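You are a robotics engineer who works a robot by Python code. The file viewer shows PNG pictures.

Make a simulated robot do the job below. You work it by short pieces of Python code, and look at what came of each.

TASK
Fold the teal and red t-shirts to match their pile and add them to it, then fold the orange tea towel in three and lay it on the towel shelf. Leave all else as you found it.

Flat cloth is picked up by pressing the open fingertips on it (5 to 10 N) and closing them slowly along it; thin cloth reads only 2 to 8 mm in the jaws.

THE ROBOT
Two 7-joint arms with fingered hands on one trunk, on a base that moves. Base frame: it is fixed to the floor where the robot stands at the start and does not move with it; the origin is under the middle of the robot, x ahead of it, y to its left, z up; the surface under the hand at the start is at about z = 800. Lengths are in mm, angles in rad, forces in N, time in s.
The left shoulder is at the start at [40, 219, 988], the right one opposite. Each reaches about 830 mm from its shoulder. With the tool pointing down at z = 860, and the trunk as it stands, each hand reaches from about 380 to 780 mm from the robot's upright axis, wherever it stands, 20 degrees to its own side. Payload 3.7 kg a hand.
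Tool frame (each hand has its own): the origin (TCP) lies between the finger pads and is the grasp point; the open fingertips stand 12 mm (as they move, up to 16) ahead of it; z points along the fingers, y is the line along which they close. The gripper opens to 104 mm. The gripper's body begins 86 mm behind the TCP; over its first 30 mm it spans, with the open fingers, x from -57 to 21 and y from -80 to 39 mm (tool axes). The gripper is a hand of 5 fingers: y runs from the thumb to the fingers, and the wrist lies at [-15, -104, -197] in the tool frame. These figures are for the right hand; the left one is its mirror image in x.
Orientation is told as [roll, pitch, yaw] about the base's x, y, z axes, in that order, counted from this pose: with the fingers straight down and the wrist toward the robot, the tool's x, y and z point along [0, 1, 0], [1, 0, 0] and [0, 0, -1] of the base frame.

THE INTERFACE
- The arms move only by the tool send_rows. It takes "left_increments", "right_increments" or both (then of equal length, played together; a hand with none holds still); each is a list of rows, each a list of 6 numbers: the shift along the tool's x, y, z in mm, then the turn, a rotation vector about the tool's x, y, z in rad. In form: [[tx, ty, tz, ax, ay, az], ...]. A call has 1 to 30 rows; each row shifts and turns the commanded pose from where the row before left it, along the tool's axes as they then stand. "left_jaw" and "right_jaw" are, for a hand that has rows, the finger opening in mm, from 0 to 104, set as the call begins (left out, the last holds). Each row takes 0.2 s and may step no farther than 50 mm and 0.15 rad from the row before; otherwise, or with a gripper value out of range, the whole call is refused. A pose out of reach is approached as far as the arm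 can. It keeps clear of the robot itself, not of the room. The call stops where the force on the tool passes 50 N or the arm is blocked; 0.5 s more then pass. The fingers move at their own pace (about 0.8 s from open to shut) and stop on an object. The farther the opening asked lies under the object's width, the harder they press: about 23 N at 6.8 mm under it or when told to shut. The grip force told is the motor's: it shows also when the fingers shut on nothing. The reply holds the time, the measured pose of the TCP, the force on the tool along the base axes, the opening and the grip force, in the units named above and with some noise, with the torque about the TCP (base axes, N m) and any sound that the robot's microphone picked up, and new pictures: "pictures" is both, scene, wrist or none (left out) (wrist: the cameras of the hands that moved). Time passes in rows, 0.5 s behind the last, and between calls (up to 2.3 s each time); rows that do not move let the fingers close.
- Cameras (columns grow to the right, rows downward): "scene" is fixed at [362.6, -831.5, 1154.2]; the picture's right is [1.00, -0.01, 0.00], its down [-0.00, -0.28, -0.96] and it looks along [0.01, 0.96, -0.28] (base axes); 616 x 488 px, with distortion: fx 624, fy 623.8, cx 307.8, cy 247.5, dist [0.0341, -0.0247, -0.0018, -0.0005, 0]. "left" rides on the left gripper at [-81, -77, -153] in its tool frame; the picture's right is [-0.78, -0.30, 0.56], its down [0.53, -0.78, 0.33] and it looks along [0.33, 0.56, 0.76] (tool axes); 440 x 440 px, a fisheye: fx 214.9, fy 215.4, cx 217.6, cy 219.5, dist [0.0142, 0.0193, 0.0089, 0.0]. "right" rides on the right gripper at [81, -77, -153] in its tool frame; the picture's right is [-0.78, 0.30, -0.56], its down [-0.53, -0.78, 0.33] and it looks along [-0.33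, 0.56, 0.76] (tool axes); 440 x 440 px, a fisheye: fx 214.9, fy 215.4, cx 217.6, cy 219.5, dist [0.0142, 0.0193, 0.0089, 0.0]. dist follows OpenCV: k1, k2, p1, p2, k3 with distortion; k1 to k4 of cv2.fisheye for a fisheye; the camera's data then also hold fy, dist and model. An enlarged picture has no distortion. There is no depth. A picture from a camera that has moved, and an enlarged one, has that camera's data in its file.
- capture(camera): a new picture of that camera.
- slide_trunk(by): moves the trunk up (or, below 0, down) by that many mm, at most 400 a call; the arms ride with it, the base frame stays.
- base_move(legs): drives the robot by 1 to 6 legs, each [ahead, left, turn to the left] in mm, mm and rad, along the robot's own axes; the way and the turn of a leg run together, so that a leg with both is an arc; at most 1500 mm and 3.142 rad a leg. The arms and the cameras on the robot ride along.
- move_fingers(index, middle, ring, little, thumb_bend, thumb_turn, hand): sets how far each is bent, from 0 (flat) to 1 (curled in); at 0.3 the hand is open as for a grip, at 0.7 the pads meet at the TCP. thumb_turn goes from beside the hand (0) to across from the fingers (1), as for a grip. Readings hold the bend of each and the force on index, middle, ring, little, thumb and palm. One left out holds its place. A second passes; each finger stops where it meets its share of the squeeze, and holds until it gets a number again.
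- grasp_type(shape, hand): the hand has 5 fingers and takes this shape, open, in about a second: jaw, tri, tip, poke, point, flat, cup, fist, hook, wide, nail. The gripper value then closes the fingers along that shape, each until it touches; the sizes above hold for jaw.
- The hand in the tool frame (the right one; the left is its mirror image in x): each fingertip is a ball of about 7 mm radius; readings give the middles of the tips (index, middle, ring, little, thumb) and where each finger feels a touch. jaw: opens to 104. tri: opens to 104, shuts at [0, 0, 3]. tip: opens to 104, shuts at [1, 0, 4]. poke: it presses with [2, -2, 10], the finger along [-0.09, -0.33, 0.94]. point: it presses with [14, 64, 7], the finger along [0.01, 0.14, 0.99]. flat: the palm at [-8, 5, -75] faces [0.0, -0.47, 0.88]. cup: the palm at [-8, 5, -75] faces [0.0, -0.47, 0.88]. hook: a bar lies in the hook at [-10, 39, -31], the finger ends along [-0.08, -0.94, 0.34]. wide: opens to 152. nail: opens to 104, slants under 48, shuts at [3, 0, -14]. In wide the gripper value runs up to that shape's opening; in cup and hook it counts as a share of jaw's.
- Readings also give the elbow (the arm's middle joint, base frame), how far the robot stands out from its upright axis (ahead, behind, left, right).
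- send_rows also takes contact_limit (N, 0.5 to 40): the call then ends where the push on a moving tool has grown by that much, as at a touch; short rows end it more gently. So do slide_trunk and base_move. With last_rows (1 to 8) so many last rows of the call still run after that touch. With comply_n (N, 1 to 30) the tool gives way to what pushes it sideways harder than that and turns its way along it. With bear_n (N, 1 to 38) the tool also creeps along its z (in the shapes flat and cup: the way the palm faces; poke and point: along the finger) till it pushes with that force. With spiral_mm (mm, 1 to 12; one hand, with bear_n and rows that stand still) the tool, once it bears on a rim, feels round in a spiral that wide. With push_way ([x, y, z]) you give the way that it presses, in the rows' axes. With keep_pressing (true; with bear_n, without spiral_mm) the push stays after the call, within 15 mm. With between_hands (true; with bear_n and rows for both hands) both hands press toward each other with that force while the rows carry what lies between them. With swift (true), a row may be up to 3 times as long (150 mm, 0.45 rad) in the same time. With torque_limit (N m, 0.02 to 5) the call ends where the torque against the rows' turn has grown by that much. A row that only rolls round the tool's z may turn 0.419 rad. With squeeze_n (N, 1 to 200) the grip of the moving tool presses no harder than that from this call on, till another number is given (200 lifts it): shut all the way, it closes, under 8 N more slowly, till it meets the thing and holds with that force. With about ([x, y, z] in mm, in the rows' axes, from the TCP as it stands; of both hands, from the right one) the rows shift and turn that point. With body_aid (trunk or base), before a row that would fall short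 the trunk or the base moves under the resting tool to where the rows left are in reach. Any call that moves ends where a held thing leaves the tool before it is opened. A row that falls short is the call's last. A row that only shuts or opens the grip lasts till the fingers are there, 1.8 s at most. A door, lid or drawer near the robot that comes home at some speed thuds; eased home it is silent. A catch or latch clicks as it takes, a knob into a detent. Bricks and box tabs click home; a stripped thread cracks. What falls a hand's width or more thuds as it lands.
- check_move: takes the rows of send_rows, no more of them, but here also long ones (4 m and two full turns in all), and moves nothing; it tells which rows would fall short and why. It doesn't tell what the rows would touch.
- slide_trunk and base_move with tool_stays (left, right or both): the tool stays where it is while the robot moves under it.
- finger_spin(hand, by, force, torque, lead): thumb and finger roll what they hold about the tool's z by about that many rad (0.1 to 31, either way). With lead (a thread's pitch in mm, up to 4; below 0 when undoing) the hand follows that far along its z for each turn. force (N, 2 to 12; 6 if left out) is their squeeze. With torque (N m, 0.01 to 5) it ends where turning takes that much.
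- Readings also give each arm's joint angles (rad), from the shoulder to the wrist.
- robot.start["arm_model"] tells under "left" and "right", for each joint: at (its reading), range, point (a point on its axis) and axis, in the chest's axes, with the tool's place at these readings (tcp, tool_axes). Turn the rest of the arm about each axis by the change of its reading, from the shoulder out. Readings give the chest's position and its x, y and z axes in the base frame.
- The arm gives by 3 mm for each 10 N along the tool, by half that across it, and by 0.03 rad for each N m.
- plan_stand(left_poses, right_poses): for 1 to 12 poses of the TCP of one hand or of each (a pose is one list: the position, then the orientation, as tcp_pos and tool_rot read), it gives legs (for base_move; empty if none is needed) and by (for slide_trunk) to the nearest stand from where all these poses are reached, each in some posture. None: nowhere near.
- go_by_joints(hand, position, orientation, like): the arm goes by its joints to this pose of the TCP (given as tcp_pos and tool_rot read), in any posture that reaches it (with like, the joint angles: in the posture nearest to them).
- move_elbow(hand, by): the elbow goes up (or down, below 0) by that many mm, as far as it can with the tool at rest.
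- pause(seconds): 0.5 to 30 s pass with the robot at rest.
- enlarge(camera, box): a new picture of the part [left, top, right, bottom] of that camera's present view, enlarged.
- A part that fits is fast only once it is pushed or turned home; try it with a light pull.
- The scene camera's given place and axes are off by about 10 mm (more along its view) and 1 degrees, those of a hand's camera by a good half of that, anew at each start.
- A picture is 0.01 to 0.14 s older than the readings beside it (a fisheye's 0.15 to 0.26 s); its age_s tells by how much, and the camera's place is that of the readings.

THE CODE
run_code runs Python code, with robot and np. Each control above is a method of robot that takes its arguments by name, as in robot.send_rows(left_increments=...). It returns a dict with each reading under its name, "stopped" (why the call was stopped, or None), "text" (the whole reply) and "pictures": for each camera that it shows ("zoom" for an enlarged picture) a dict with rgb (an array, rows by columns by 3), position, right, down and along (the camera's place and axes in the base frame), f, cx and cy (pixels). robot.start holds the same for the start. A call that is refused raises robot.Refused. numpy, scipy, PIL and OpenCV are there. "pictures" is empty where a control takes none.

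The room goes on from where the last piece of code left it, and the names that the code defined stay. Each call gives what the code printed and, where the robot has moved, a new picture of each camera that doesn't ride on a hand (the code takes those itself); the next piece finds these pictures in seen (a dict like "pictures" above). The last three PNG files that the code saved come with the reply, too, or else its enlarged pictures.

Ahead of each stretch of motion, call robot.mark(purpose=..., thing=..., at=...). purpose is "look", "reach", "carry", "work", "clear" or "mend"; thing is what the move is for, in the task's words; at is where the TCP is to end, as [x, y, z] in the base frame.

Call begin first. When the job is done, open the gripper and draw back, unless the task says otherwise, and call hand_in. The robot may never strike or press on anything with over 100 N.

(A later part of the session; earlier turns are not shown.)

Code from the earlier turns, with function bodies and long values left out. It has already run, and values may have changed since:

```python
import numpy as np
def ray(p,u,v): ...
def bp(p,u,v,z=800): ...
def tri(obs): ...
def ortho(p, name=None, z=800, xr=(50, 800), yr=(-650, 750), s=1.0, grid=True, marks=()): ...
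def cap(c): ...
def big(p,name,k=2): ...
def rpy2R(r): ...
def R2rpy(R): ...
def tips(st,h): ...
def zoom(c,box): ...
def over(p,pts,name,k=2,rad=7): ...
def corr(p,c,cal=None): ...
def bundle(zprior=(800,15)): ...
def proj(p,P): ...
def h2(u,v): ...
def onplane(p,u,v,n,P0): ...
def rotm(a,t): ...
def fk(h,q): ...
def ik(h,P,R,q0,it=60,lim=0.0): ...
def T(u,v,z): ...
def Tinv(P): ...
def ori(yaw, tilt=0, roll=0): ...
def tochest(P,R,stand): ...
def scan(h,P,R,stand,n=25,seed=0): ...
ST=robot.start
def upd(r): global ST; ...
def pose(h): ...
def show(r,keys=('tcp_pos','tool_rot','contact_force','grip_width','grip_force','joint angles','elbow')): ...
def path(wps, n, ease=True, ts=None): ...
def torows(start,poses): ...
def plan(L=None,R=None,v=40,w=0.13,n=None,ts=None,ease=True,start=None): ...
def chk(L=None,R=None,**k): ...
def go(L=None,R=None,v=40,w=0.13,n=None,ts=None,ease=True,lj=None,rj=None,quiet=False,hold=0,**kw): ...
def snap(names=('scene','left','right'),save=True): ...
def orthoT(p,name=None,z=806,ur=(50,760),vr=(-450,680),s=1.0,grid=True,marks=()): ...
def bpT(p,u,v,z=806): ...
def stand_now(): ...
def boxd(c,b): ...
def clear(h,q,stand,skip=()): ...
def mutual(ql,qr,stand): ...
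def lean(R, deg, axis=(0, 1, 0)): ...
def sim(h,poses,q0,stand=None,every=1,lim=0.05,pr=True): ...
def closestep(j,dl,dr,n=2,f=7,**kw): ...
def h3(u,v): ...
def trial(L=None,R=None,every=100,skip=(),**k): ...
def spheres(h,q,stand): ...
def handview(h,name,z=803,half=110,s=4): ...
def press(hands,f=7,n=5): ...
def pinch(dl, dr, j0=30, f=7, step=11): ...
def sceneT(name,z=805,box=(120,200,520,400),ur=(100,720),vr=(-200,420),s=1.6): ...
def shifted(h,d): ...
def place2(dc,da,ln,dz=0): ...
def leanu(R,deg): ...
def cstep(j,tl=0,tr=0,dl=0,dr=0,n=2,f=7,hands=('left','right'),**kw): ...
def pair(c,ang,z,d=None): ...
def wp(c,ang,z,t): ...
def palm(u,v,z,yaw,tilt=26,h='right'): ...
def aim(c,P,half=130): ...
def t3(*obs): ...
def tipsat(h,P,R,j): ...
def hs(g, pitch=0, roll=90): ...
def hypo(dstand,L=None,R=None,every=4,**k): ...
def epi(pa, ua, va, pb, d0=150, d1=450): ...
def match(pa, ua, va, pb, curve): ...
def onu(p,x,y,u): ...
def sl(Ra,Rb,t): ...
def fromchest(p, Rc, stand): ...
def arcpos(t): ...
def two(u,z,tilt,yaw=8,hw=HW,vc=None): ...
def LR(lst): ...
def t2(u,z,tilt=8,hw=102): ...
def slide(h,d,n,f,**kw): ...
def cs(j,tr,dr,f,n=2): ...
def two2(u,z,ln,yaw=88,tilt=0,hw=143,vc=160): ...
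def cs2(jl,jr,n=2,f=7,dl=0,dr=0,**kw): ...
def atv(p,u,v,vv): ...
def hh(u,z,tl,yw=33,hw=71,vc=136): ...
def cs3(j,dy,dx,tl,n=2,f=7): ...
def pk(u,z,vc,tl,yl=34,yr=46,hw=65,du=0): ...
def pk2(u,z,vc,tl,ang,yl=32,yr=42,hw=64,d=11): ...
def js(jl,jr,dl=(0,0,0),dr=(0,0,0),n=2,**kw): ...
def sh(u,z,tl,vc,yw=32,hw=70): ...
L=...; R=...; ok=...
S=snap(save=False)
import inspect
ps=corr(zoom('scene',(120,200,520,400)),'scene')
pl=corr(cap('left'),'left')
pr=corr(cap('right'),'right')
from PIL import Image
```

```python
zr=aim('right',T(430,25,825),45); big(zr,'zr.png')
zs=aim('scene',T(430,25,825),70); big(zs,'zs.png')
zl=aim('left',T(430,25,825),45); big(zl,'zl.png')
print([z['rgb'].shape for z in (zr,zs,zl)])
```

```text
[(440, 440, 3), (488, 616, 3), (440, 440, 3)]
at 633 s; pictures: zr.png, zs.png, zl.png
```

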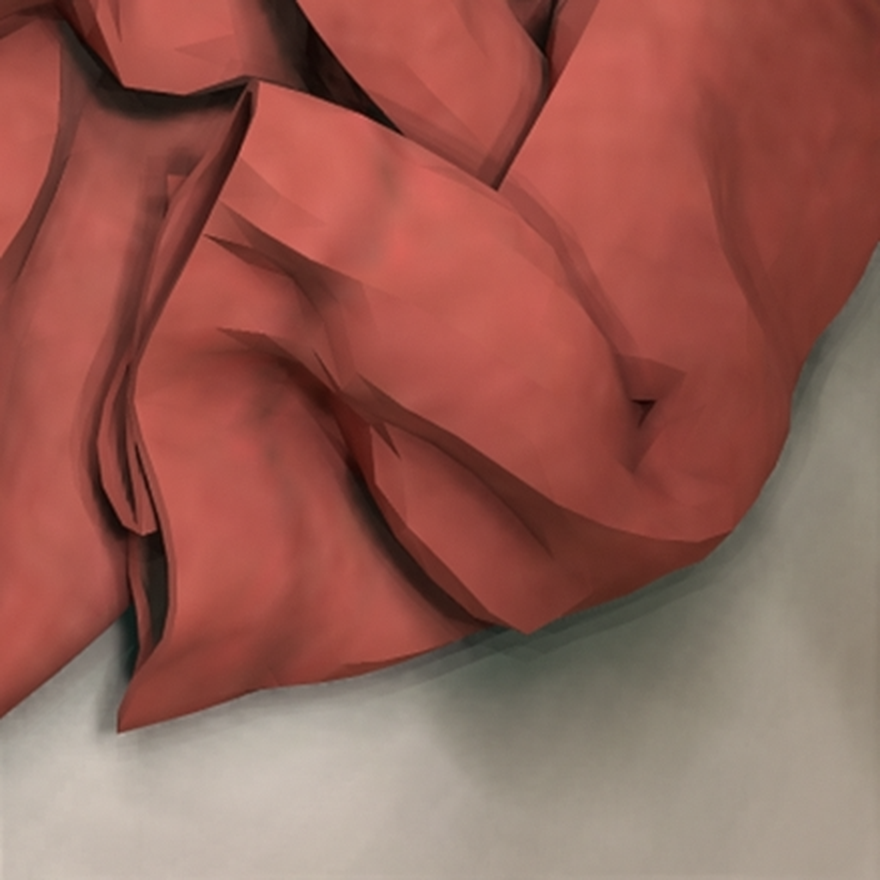

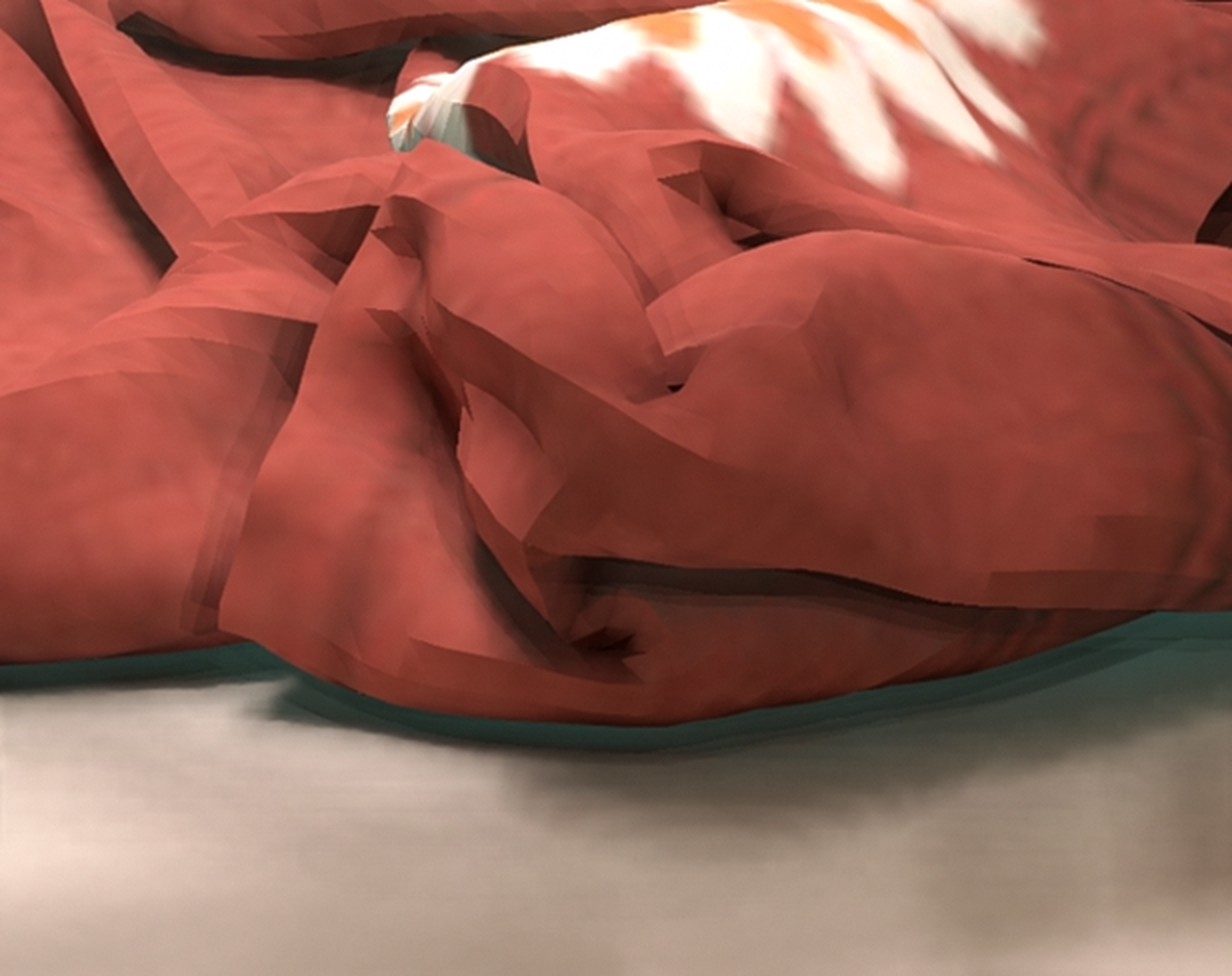

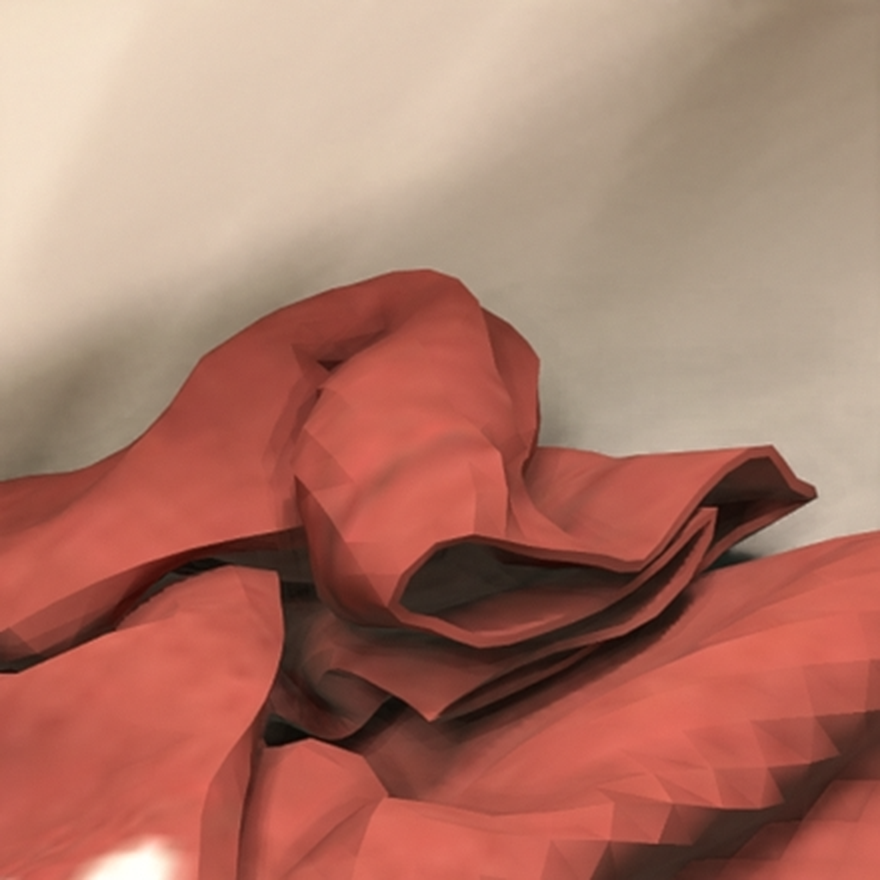

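```python
print(t3((zr,250,80),(zs,405,170),(zl,395,605)))
print(t3((zr,120,732),(zs,220,630),(zl,817,495)))
print(t3((zr,645,405),(zs,675,388),(zl,325,365)))
print(t3((zr,528,632),(zs,525,540),(zl,538,365)))
print(t3((zr,205,237),(zs,375,232),(zl,500,450)))
yl=aim('left',T(420,245,825),60); big(yl,'zl.png')
yr=aim('right',T(420,245,825),70); big(yr,'zr.png')
ys=aim('scene',T(420,245,825),90); big(ys,'zs.png')
```

```text
(array([409.7,  65. , 849.5]), [[-14.0, 0.0], [18.0, -2.0], [12.0, -6.0]])
(array([386.7,  15.1, 810.5]), [[-5.0, -4.0], [5.0, 2.0], [6.0, -5.0]])
(array([438.1,  17. , 839.9]), [[-7.0, -2.0], [6.0, 2.0], [3.0, -6.0]])
(array([420.7,   3.4, 825.7]), [[-12.0, -5.0], [3.0, 6.0], [-1.0, -11.0]])
(array([403.9,  49. , 849.7]), [[18.0, 5.0], [7.0, -11.0], [18.0, 14.0]])
at 633 s; pictures: zl.png, zr.png, zs.png
```

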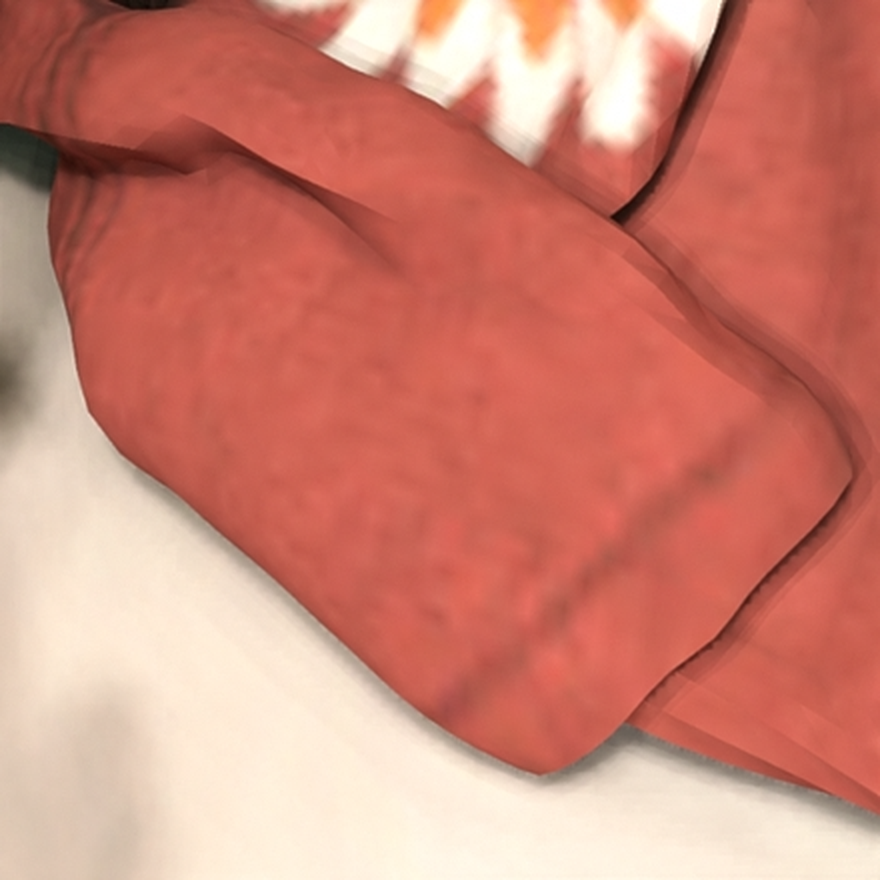

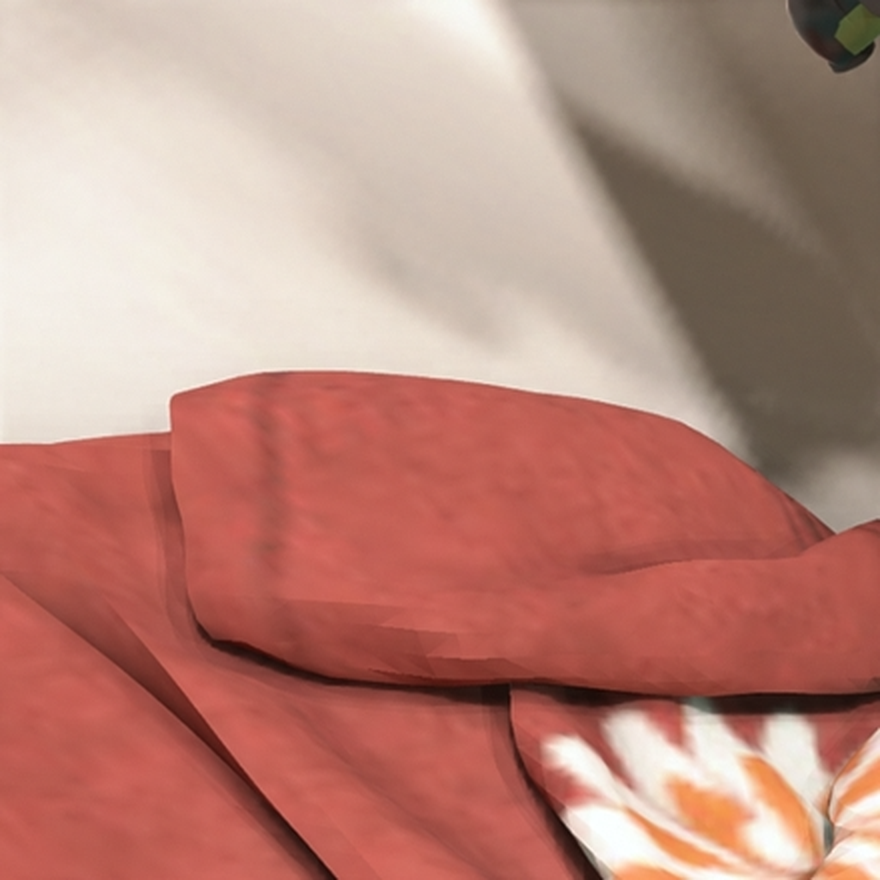

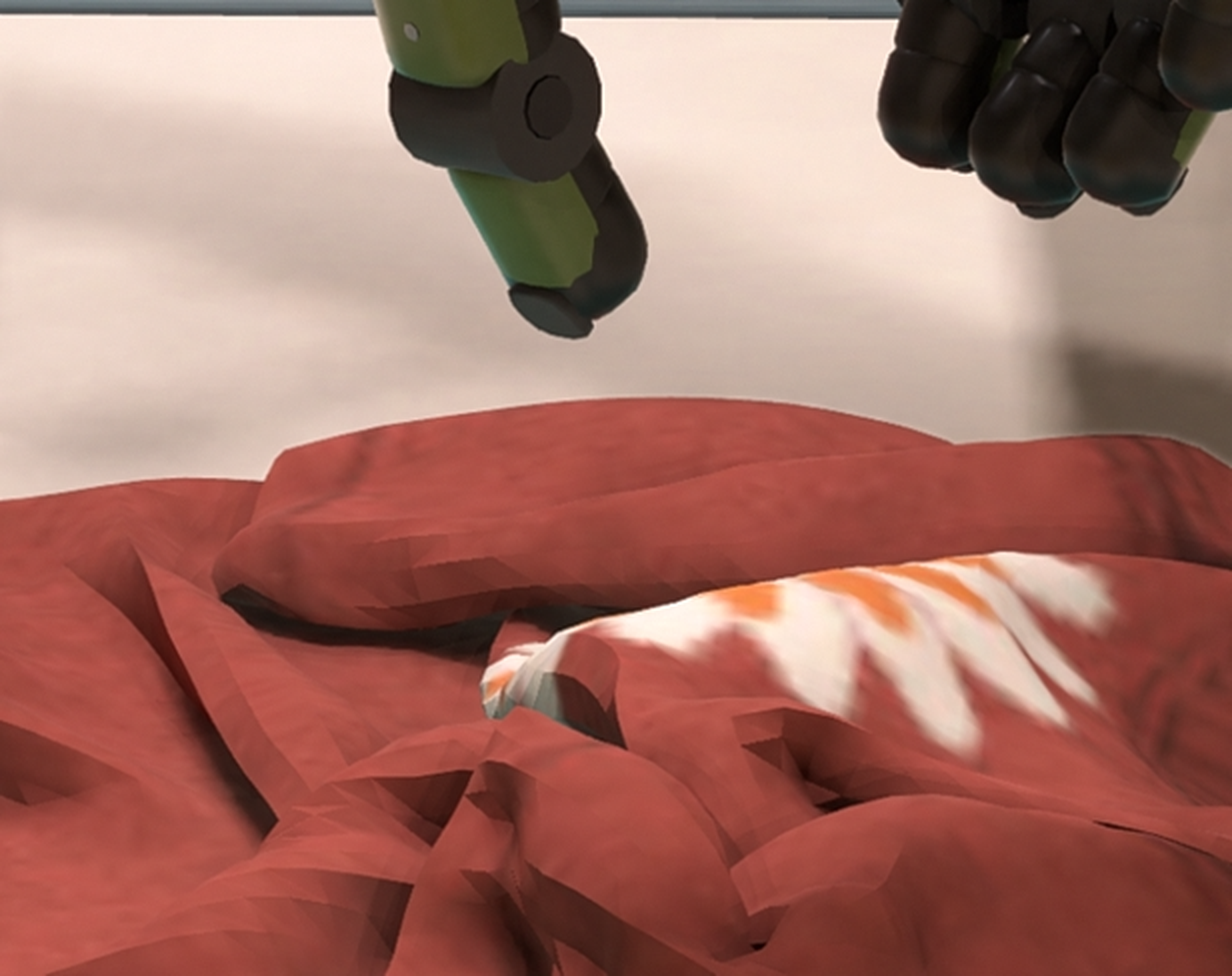

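```python
print(t3((yl,850,475),(yr,212,640),(ys,222,598)))
print(t3((yl,540,775),(yr,175,395),(ys,285,452)))
print(t3((yl,618,218),(yr,512,685),(ys,500,622)))
print(t3((zr,498,190),(zs,648,305),(zl,300,525)))
a=aim('right',T(430,35,835),70); orthoT(a,'a.png',z=840,ur=(350,510),vr=(-45,115),s=5)
b=aim('left',T(420,245,825),80); orthoT(b,'b.png',z=828,ur=(330,510),vr=(150,330),s=5)
```

```text
(array([362.8, 223.8, 813.3]), [[1.0, -2.0], [-0.0, -3.0], [-0.0, 2.0]])
(array([373.9, 279.7, 817.8]), [[20.0, 4.0], [-3.0, -9.0], [15.0, 3.0]])
(array([403.3, 204.1, 818.1]), [[-4.0, 0.0], [-2.0, 3.0], [-0.0, -3.0]])
(array([433.6,  44.2, 839.8]), [[-9.0, 3.0], [-2.0, 1.0], [-10.0, -4.0]])
at 633 s; pictures: a.png, b.png
```

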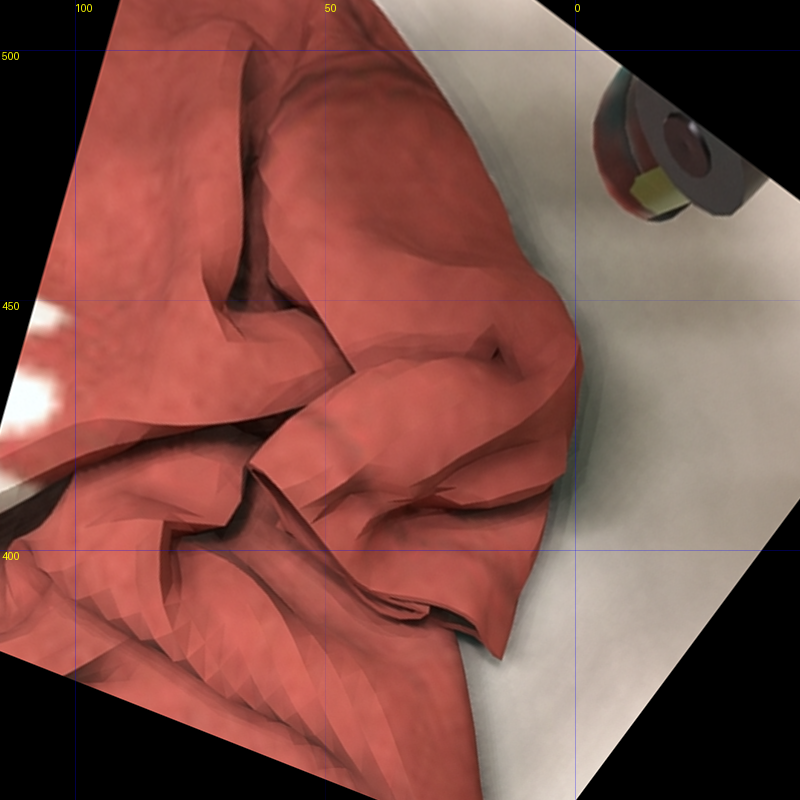

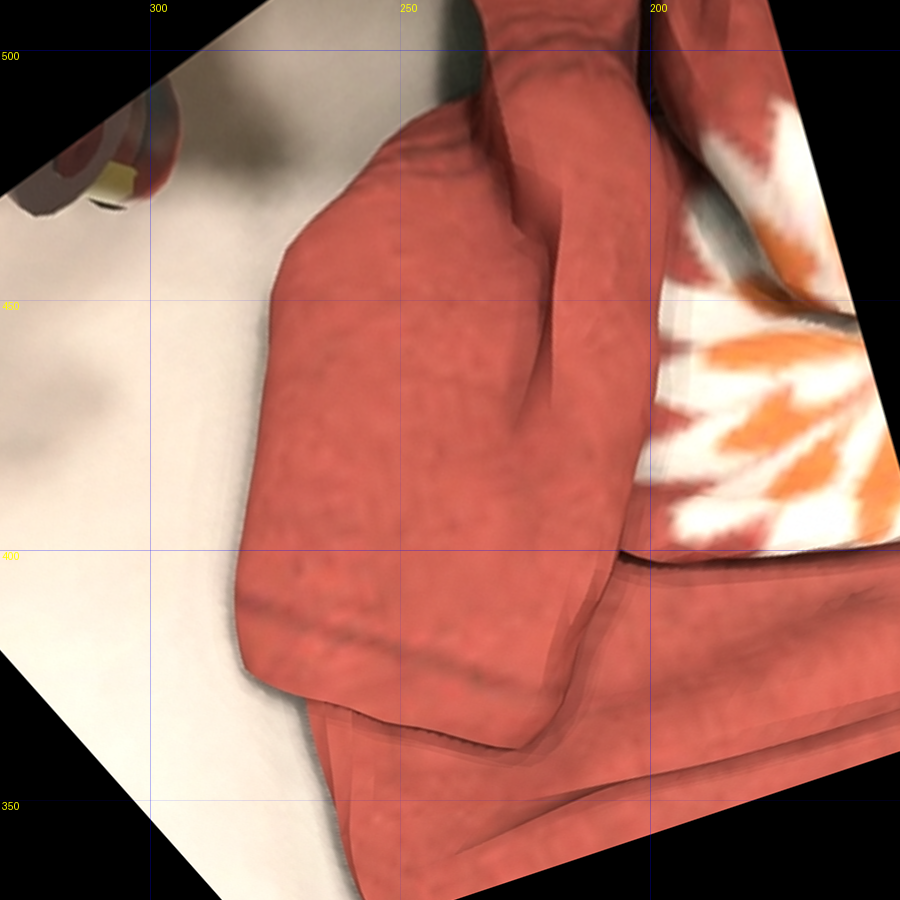

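```python
L=[(T(383,249,846),ori(-100,0))]; R=[(T(416,39,868),ori(25,12))]
print(tipsat('left',T(383,249,823),ori(-100,0),80)); print(tipsat('right',T(416,39,840),ori(25,12),46))
ok=trial(L,R,v=30); print(ok)
if ok[0] and ok[1]>15 and ok[2]>15:
    robot.mark(purpose='mend',thing='red t-shirt',at=T(383,249,823).tolist())
    go(L,R,v=30,lj=80,rj=46)
    handview('left','a.png',z=820,half=80,s=5); handview('right','b.png',z=842,half=80,s=5)
```

```text
[[369. 203. 820.]
 [386. 200. 819.]
 [402. 197. 823.]
 [417. 195. 840.]
 [391. 296. 820.]]
[[441.  57. 843.]
 [448.  42. 842.]
 [455.  26. 846.]
 [458.  11. 863.]
 [389.  27. 831.]]
clear {'left': ((29, 'wrist', 'shelf'), 5), 'right': ((119, 'knuckle', 'table'), 11)} mutual ((126, 'knuckle', 'fingers'), 11) end q {'left': [1.42, 0.15, -1.33, 0.36, 1.96, -1.5, -1.59], 'right': [1.33, 0.59, -1.42, 1.43, 0.95, -0.78, 0.57]}
12 rows; every row is in reach
left fingertips at the last pose, as now bent (base frame): [[388.0, 196.0, 842.0], [404.0, 192.0, 842.0], [420.0, 188.0, 846.0], [434.0, 182.0, 858.0], [407.0, 248.0, 843.0]]
right fingertips at the last pose, as now bent (base frame): [[443.0, 23.0, 870.0], [449.0, 7.0, 870.0], [454.0, -9.0, 873.0], [459.0, -22.0, 887.0], [394.0, -2.0, 860.0]]
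(True, 29, 126)
t 637.0 stopped: None base [-219.0, 159.4, -0.074] chest [-215.0, 156.0, 1111.9]
  left T [384.0, 251.0, 845.0] tcp_pos=[401.6, 222.2, 844.7] tool_rot=[0.001, -0.001, -1.822] contact_force=[0.3, 0.5, -0.7] grip_width=79.5 grip_force=0.1 joint angles=[1.408, 0.162, -1.292, 0.38, 1.927, -1.506, -1.587] elbow=[152.1, 382.6, 1065.9]
  right T [418.0, 38.0, 870.0] tcp_pos=[419.2, 7.2, 869.6] tool_rot=[-0.001, -0.207, 0.365] contact_force=[0.2, 0.3, -0.6] grip_width=45.8 grip_force=0.1 joint angles=[1.319, 0.585, -1.403, 1.426, 0.948, -0.796, 0.555] elbow=[59.3, -239.0, 1049.0]
   left joints allow a turn about the tool's z of: [0.0, -3.316] | right joints allow a turn about the tool's z of: [2.094, -1.222]
at 637 s; pictures: scene, a.png, b.png
```

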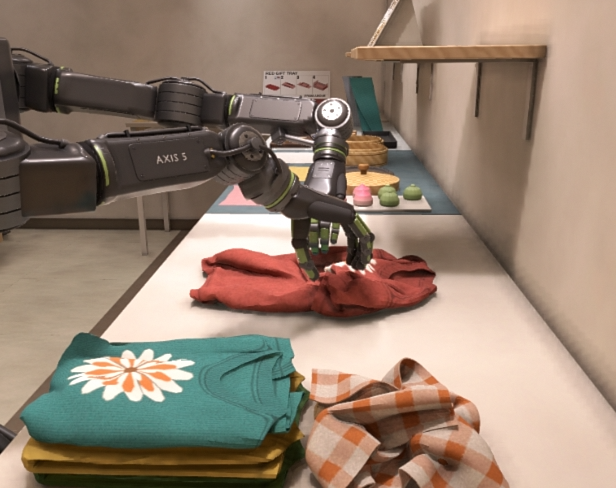

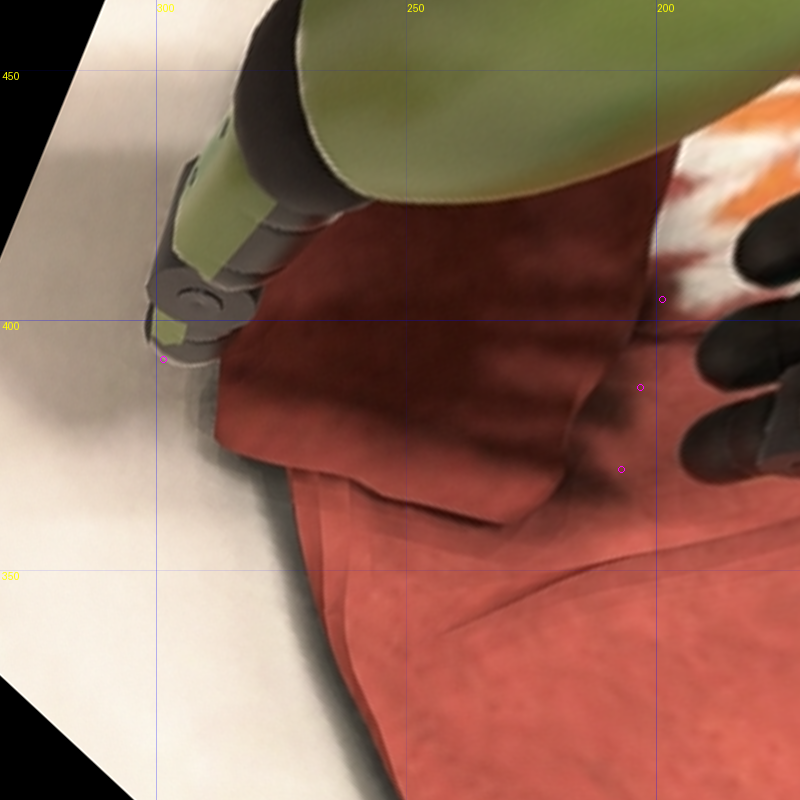

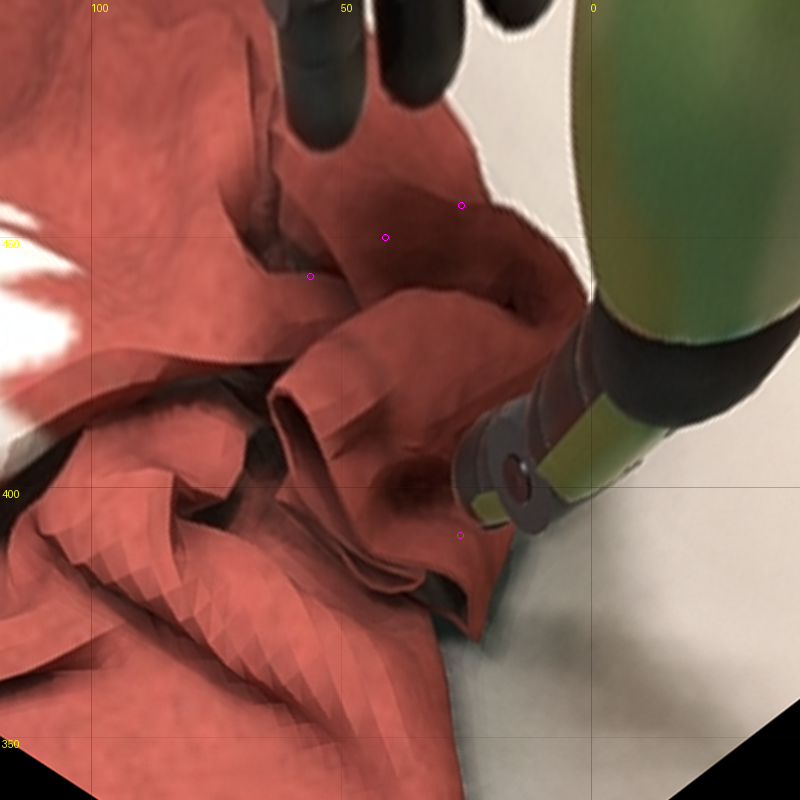

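```python
L=[(T(382,251,822),ori(-100,0))]; R=[(T(412,34,840),ori(25,12))]
ok=trial(L,R,v=10); print(ok)
if ok[0]:
    go(L,R,v=10,contact_limit=6)
    js(62,36,squeeze_n=22); js(44,26); js(28,15)
    a=aim('left',pose('left')[0],70); big(a,'a.png'); b=aim('right',pose('right')[0],70); big(b,'b.png')
```

```text
clear {'left': ((43, 'wrist', 'shelf'), 0), 'right': ((91, 'knuckle', 'table'), 4)} mutual ((129, 'knuckle', 'knuckle'), 0) end q {'left': [1.38, 0.12, -1.3, 0.28, 1.92, -1.49, -1.65], 'right': [1.26, 0.59, -1.42, 1.42, 0.89, -0.74, 0.58]}
5 rows; every row is in reach
left fingertips at the last pose, as now bent (base frame): [[381.0, 177.0, 819.0], [397.0, 173.0, 819.0], [413.0, 167.0, 822.0], [428.0, 164.0, 838.0], [410.0, 267.0, 820.0]]
right fingertips at the last pose, as now bent (base frame): [[440.0, 20.0, 841.0], [446.0, 4.0, 841.0], [452.0, -12.0, 845.0], [455.0, -26.0, 857.0], [386.0, -7.0, 829.0]]
(True, 43, 129)
t 638.9 stopped: None base [-219.0, 159.4, -0.074] chest [-215.1, 155.9, 1111.9]
  left T [381.0, 249.0, 822.0] tcp_pos=[398.8, 219.7, 822.1] tool_rot=[-0.001, -0.003, -1.822] contact_force=[0.0, 0.1, -0.6] grip_width=79.5 grip_force=0.1 joint angles=[1.372, 0.148, -1.283, 0.354, 1.913, -1.482, -1.62] elbow=[148.6, 377.3, 1057.8]
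  right T [411.0, 34.0, 839.0] tcp_pos=[412.3, 3.3, 838.7] tool_rot=[-0.003, -0.214, 0.356] contact_force=[-0.4, -0.2, -0.4] grip_width=45.8 grip_force=0.0 joint angles=[1.255, 0.597, -1.405, 1.438, 0.867, -0.754, 0.6] elbow=[53.7, -244.9, 1032.5]
   left joints allow a turn about the tool's z of: [0.0, -3.316] | right joints allow a turn about the tool's z of: [2.269, -1.396]
[('l', [382.0, 249.0, 822.0], [0.1, 0.0, -0.1], 43.8, 1.4), ('r', [411.0, 34.0, 839.0], [0.9, -0.3, 0.0], 21.0, 1.1)] None
[('l', [382.0, 249.0, 822.0], [-0.3, 1.1, 0.4], 43.9, 0.1), ('r', [411.0, 34.0, 839.0], [0.2, 0.2, 0.8], 24.5, 0.0)] None
[('l', [382.0, 249.0, 822.0], [0.0, 0.2, 0.5], 26.0, 13.0), ('r', [411.0, 34.0, 839.0], [-0.2, 0.8, 0.0], 13.8, 7.7)] None
at 643 s; pictures: scene, a.png, b.png
```

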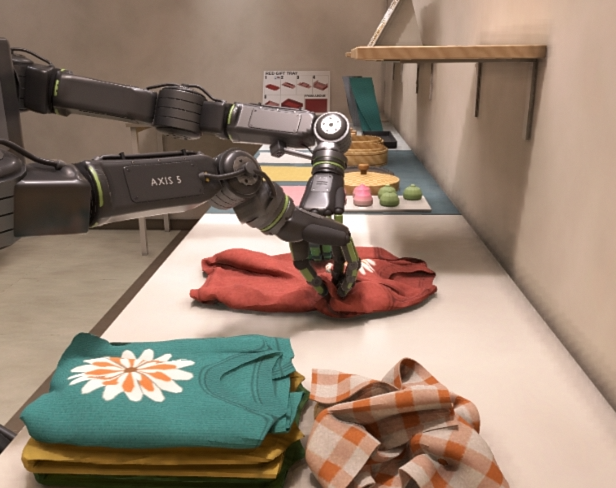

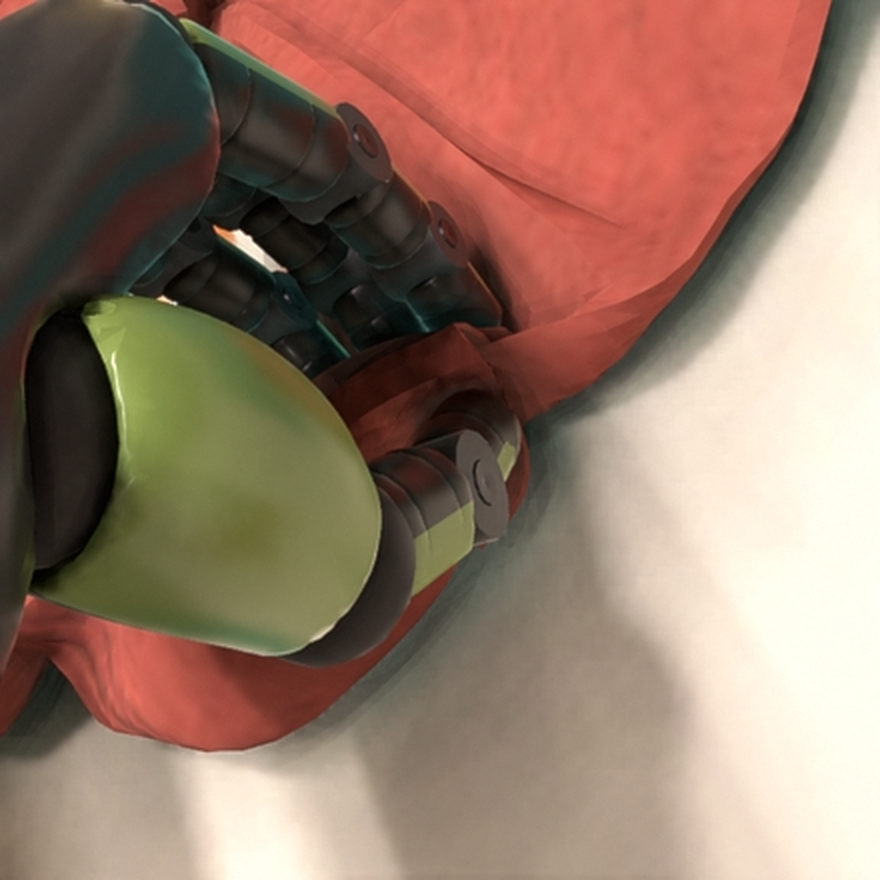

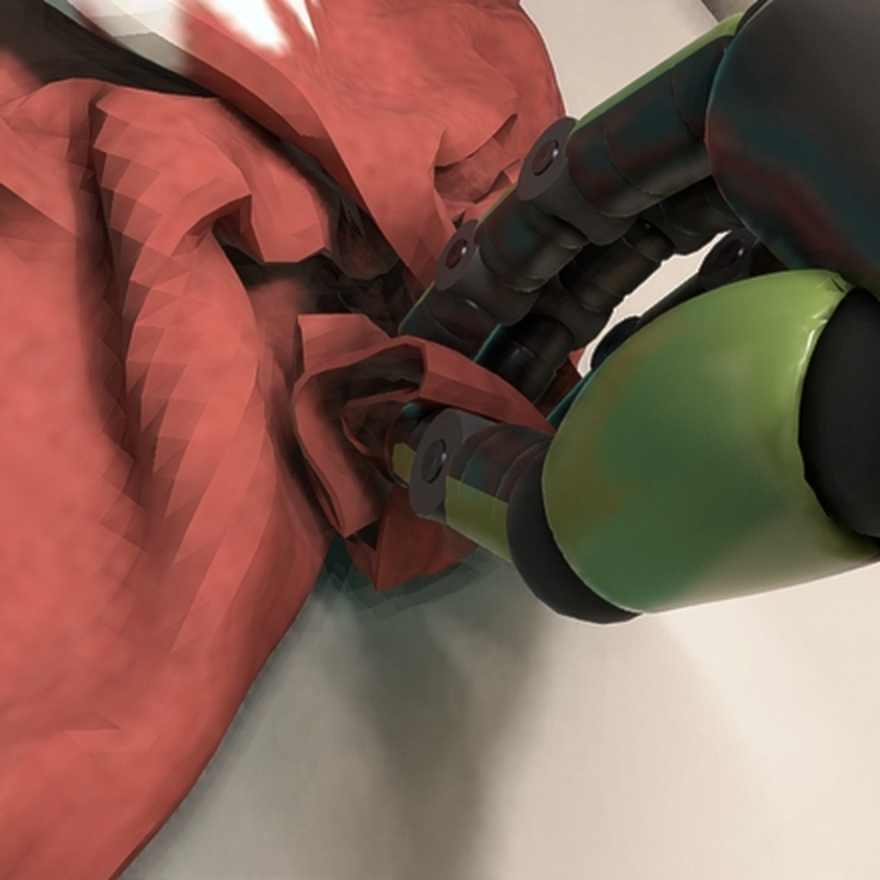

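```python
js(0,0,n=3,squeeze_n=22)
L=[(T(380,268,862),ori(-92,0))]; R=[(T(412,10,872),ori(28,10))]
ok=trial(L,R,v=12); print(ok)
if ok[0]:
    go(L,R,v=12)
    a=aim('left',pose('left')[0]-[0,0,20],90); big(a,'a.png'); b=aim('right',pose('right')[0]-[0,0,20],90); big(b,'b.png')
    c=aim('right',pose('left')[0]-[0,0,25],90); big(c,'c.png')
```

```text
[('l', [382.0, 249.0, 822.0], [0.0, 0.0, 0.3], 9.4, 21.9), ('r', [411.0, 34.0, 839.0], [0.0, 0.3, -0.1], 4.0, 22.1)] None
clear {'left': ((34, 'wrist', 'shelf'), 5), 'right': ((92, 'knuckle', 'table'), 0)} mutual ((132, 'knuckle', 'knuckle'), 0) end q {'left': [1.39, 0.33, -1.28, 0.68, 1.91, -1.41, -1.34], 'right': [1.33, 0.64, -1.4, 1.41, 1.1, -0.78, 0.38]}
6 rows; every row is in reach
left fingertips at the last pose, as now bent (base frame): [[392.0, 230.0, 860.0], [407.0, 228.0, 860.0], [425.0, 230.0, 862.0], [440.0, 228.0, 875.0], [398.0, 248.0, 862.0]]
right fingertips at the last pose, as now bent (base frame): [[420.0, -11.0, 870.0], [426.0, -26.0, 871.0], [429.0, -44.0, 873.0], [434.0, -58.0, 885.0], [410.0, -21.0, 871.0]]
(True, 34, 132)
t 647.3 stopped: None base [-219.0, 159.4, -0.074] chest [-215.5, 156.4, 1112.4]
  left T [379.0, 269.0, 864.0] tcp_pos=[397.8, 239.7, 863.5] tool_rot=[0.003, 0.004, -1.679] contact_force=[-0.4, 0.5, -1.2] grip_width=6.3 grip_force=21.6 joint angles=[1.405, 0.353, -1.337, 0.71, 1.957, -1.382, -1.33] elbow=[144.0, 439.1, 1068.8]
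  right T [413.0, 9.0, 872.0] tcp_pos=[412.2, -21.3, 872.5] tool_rot=[0.004, -0.175, 0.418] contact_force=[-0.2, -0.1, -0.6] grip_width=4.0 grip_force=22.0 joint angles=[1.346, 0.649, -1.419, 1.412, 1.121, -0.768, 0.377] elbow=[52.2, -258.8, 1056.8]
   left joints allow a turn about the tool's z of: [0.175, -3.316] | right joints allow a turn about the tool's z of: [2.269, -1.222]
at 648 s; pictures: scene, a.png, b.png, c.png
```

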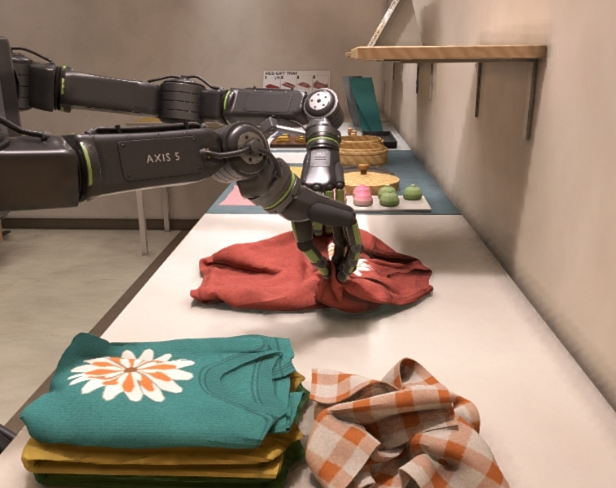

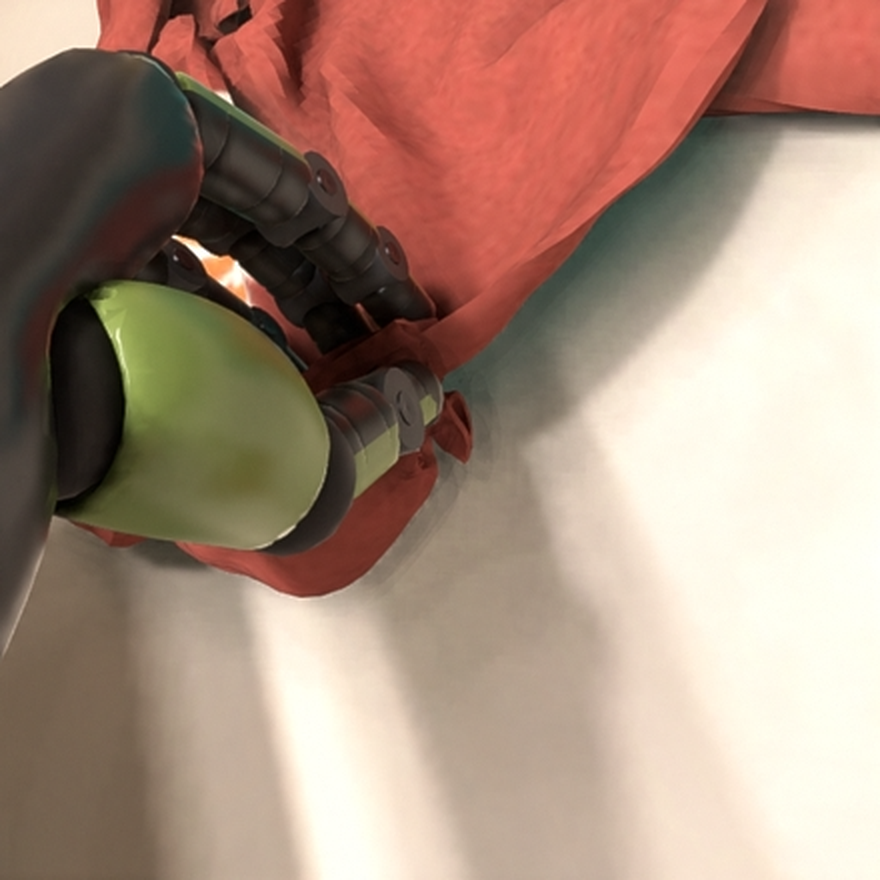

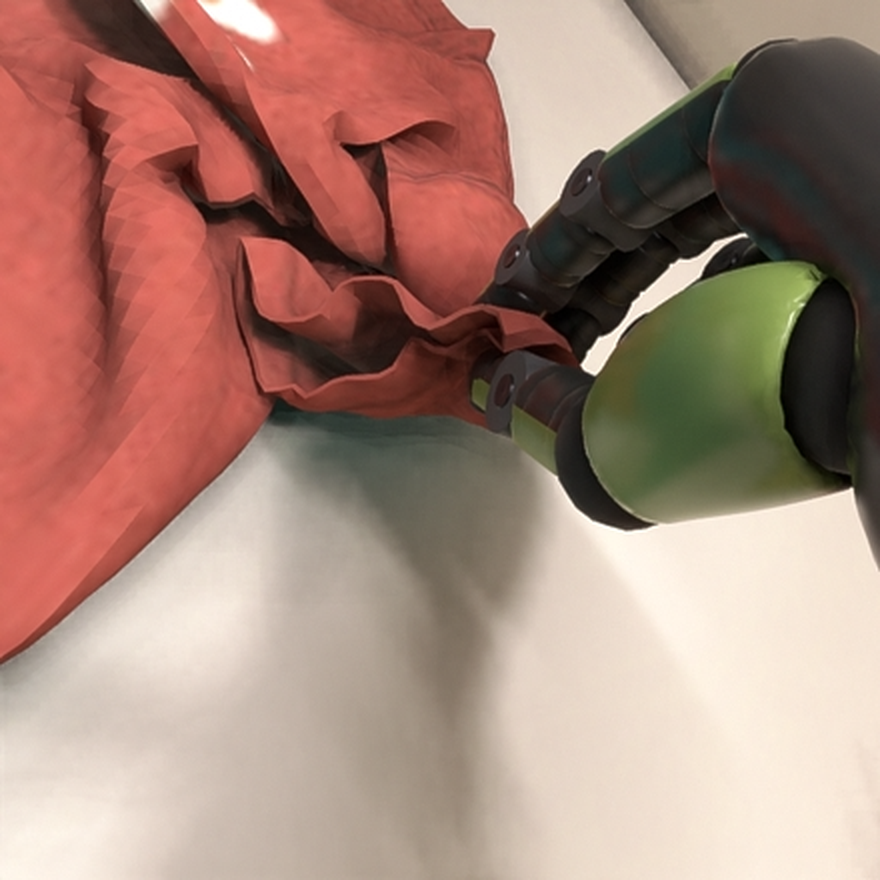

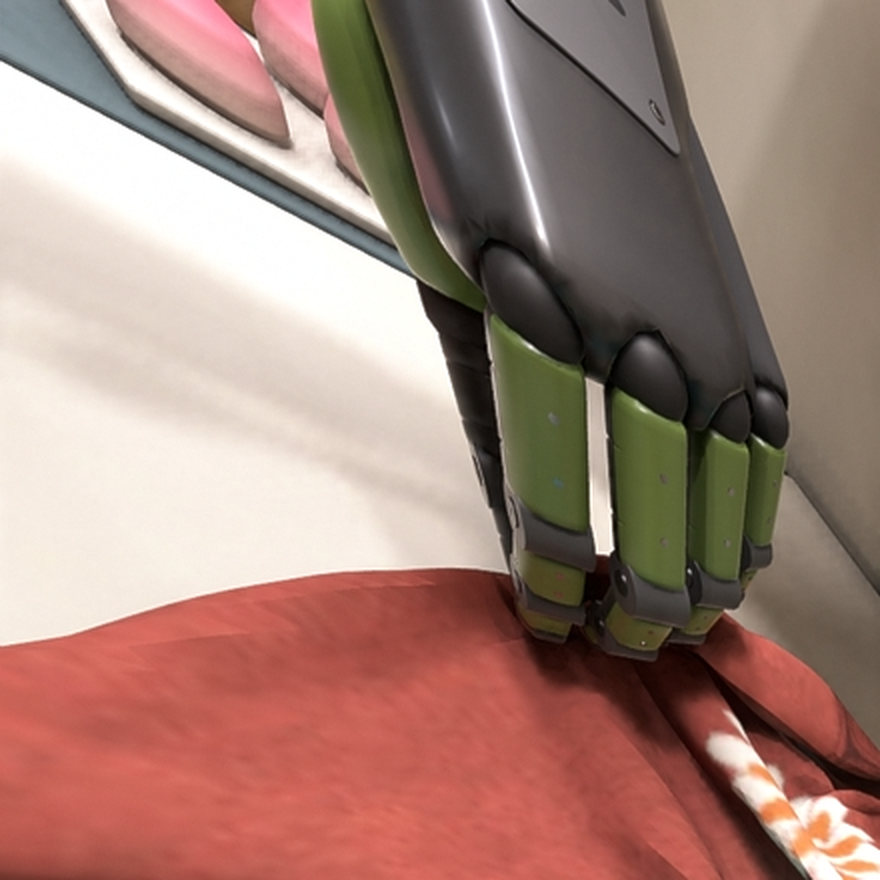

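```python
L=[(T(374,310,858),ori(-90,0)),(T(370,345,826),ori(-88,0))]; R=[(T(405,-20,872),ori(38,8)),(T(398,-45,866),ori(48,8))]
ok=trial(L,R,v=18); print(ok)
if ok[0] and ok[1]>15:
    go(L,R,v=18)
    a=aim('left',pose('left')[0]-[0,0,10],130); big(a,'a.png')
    p=corr(cap('right'),'right'); big(p,'b.png')
    c=corr(zoom('scene',(150,170,480,370)),'scene'); big(c,'c.png')
```

```text
clear {'left': ((33, 'wrist', 'shelf'), 0), 'right': ((88, 'palm', 'pile'), 7)} mutual ((179, 'knuckle', 'knuckle'), 0) end q {'left': [1.33, 0.5, -1.32, 0.74, 1.97, -1.36, -1.41], 'right': [1.3, 0.72, -1.32, 1.24, 1.68, -0.84, -0.47]}
8 rows; every row is in reach
left fingertips at the last pose, as now bent (base frame): [[387.0, 307.0, 821.0], [404.0, 307.0, 822.0], [422.0, 311.0, 825.0], [437.0, 310.0, 837.0], [393.0, 325.0, 823.0]]
right fingertips at the last pose, as now bent (base frame): [[398.0, -62.0, 863.0], [408.0, -75.0, 864.0], [417.0, -91.0, 866.0], [427.0, -102.0, 878.0], [391.0, -75.0, 864.0]]
(True, 33, 179)
t 649.6 stopped: None base [-219.0, 159.4, -0.074] chest [-215.8, 156.6, 1112.4]
  left T [370.0, 346.0, 825.0] tcp_pos=[394.2, 317.2, 825.3] tool_rot=[-0.001, -0.003, -1.606] contact_force=[-0.4, -3.0, 0.1] grip_width=6.2 grip_force=22.0 joint angles=[1.314, 0.503, -1.286, 0.747, 1.941, -1.368, -1.401] elbow=[125.9, 485.1, 1048.8]
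  right T [398.0, -44.0, 866.0] tcp_pos=[394.0, -73.4, 866.2] tool_rot=[0.002, -0.14, 0.761] contact_force=[0.8, 2.1, -0.4] grip_width=3.2 grip_force=22.1 joint angles=[1.29, 0.724, -1.299, 1.253, 1.663, -0.85, -0.456] elbow=[33.0, -280.5, 1046.9]
   left joints allow a turn about the tool's z of: [0.175, -3.491] | right joints allow a turn about the tool's z of: [2.793, -0.873]
at 650 s; pictures: scene, a.png, b.png, c.png
```

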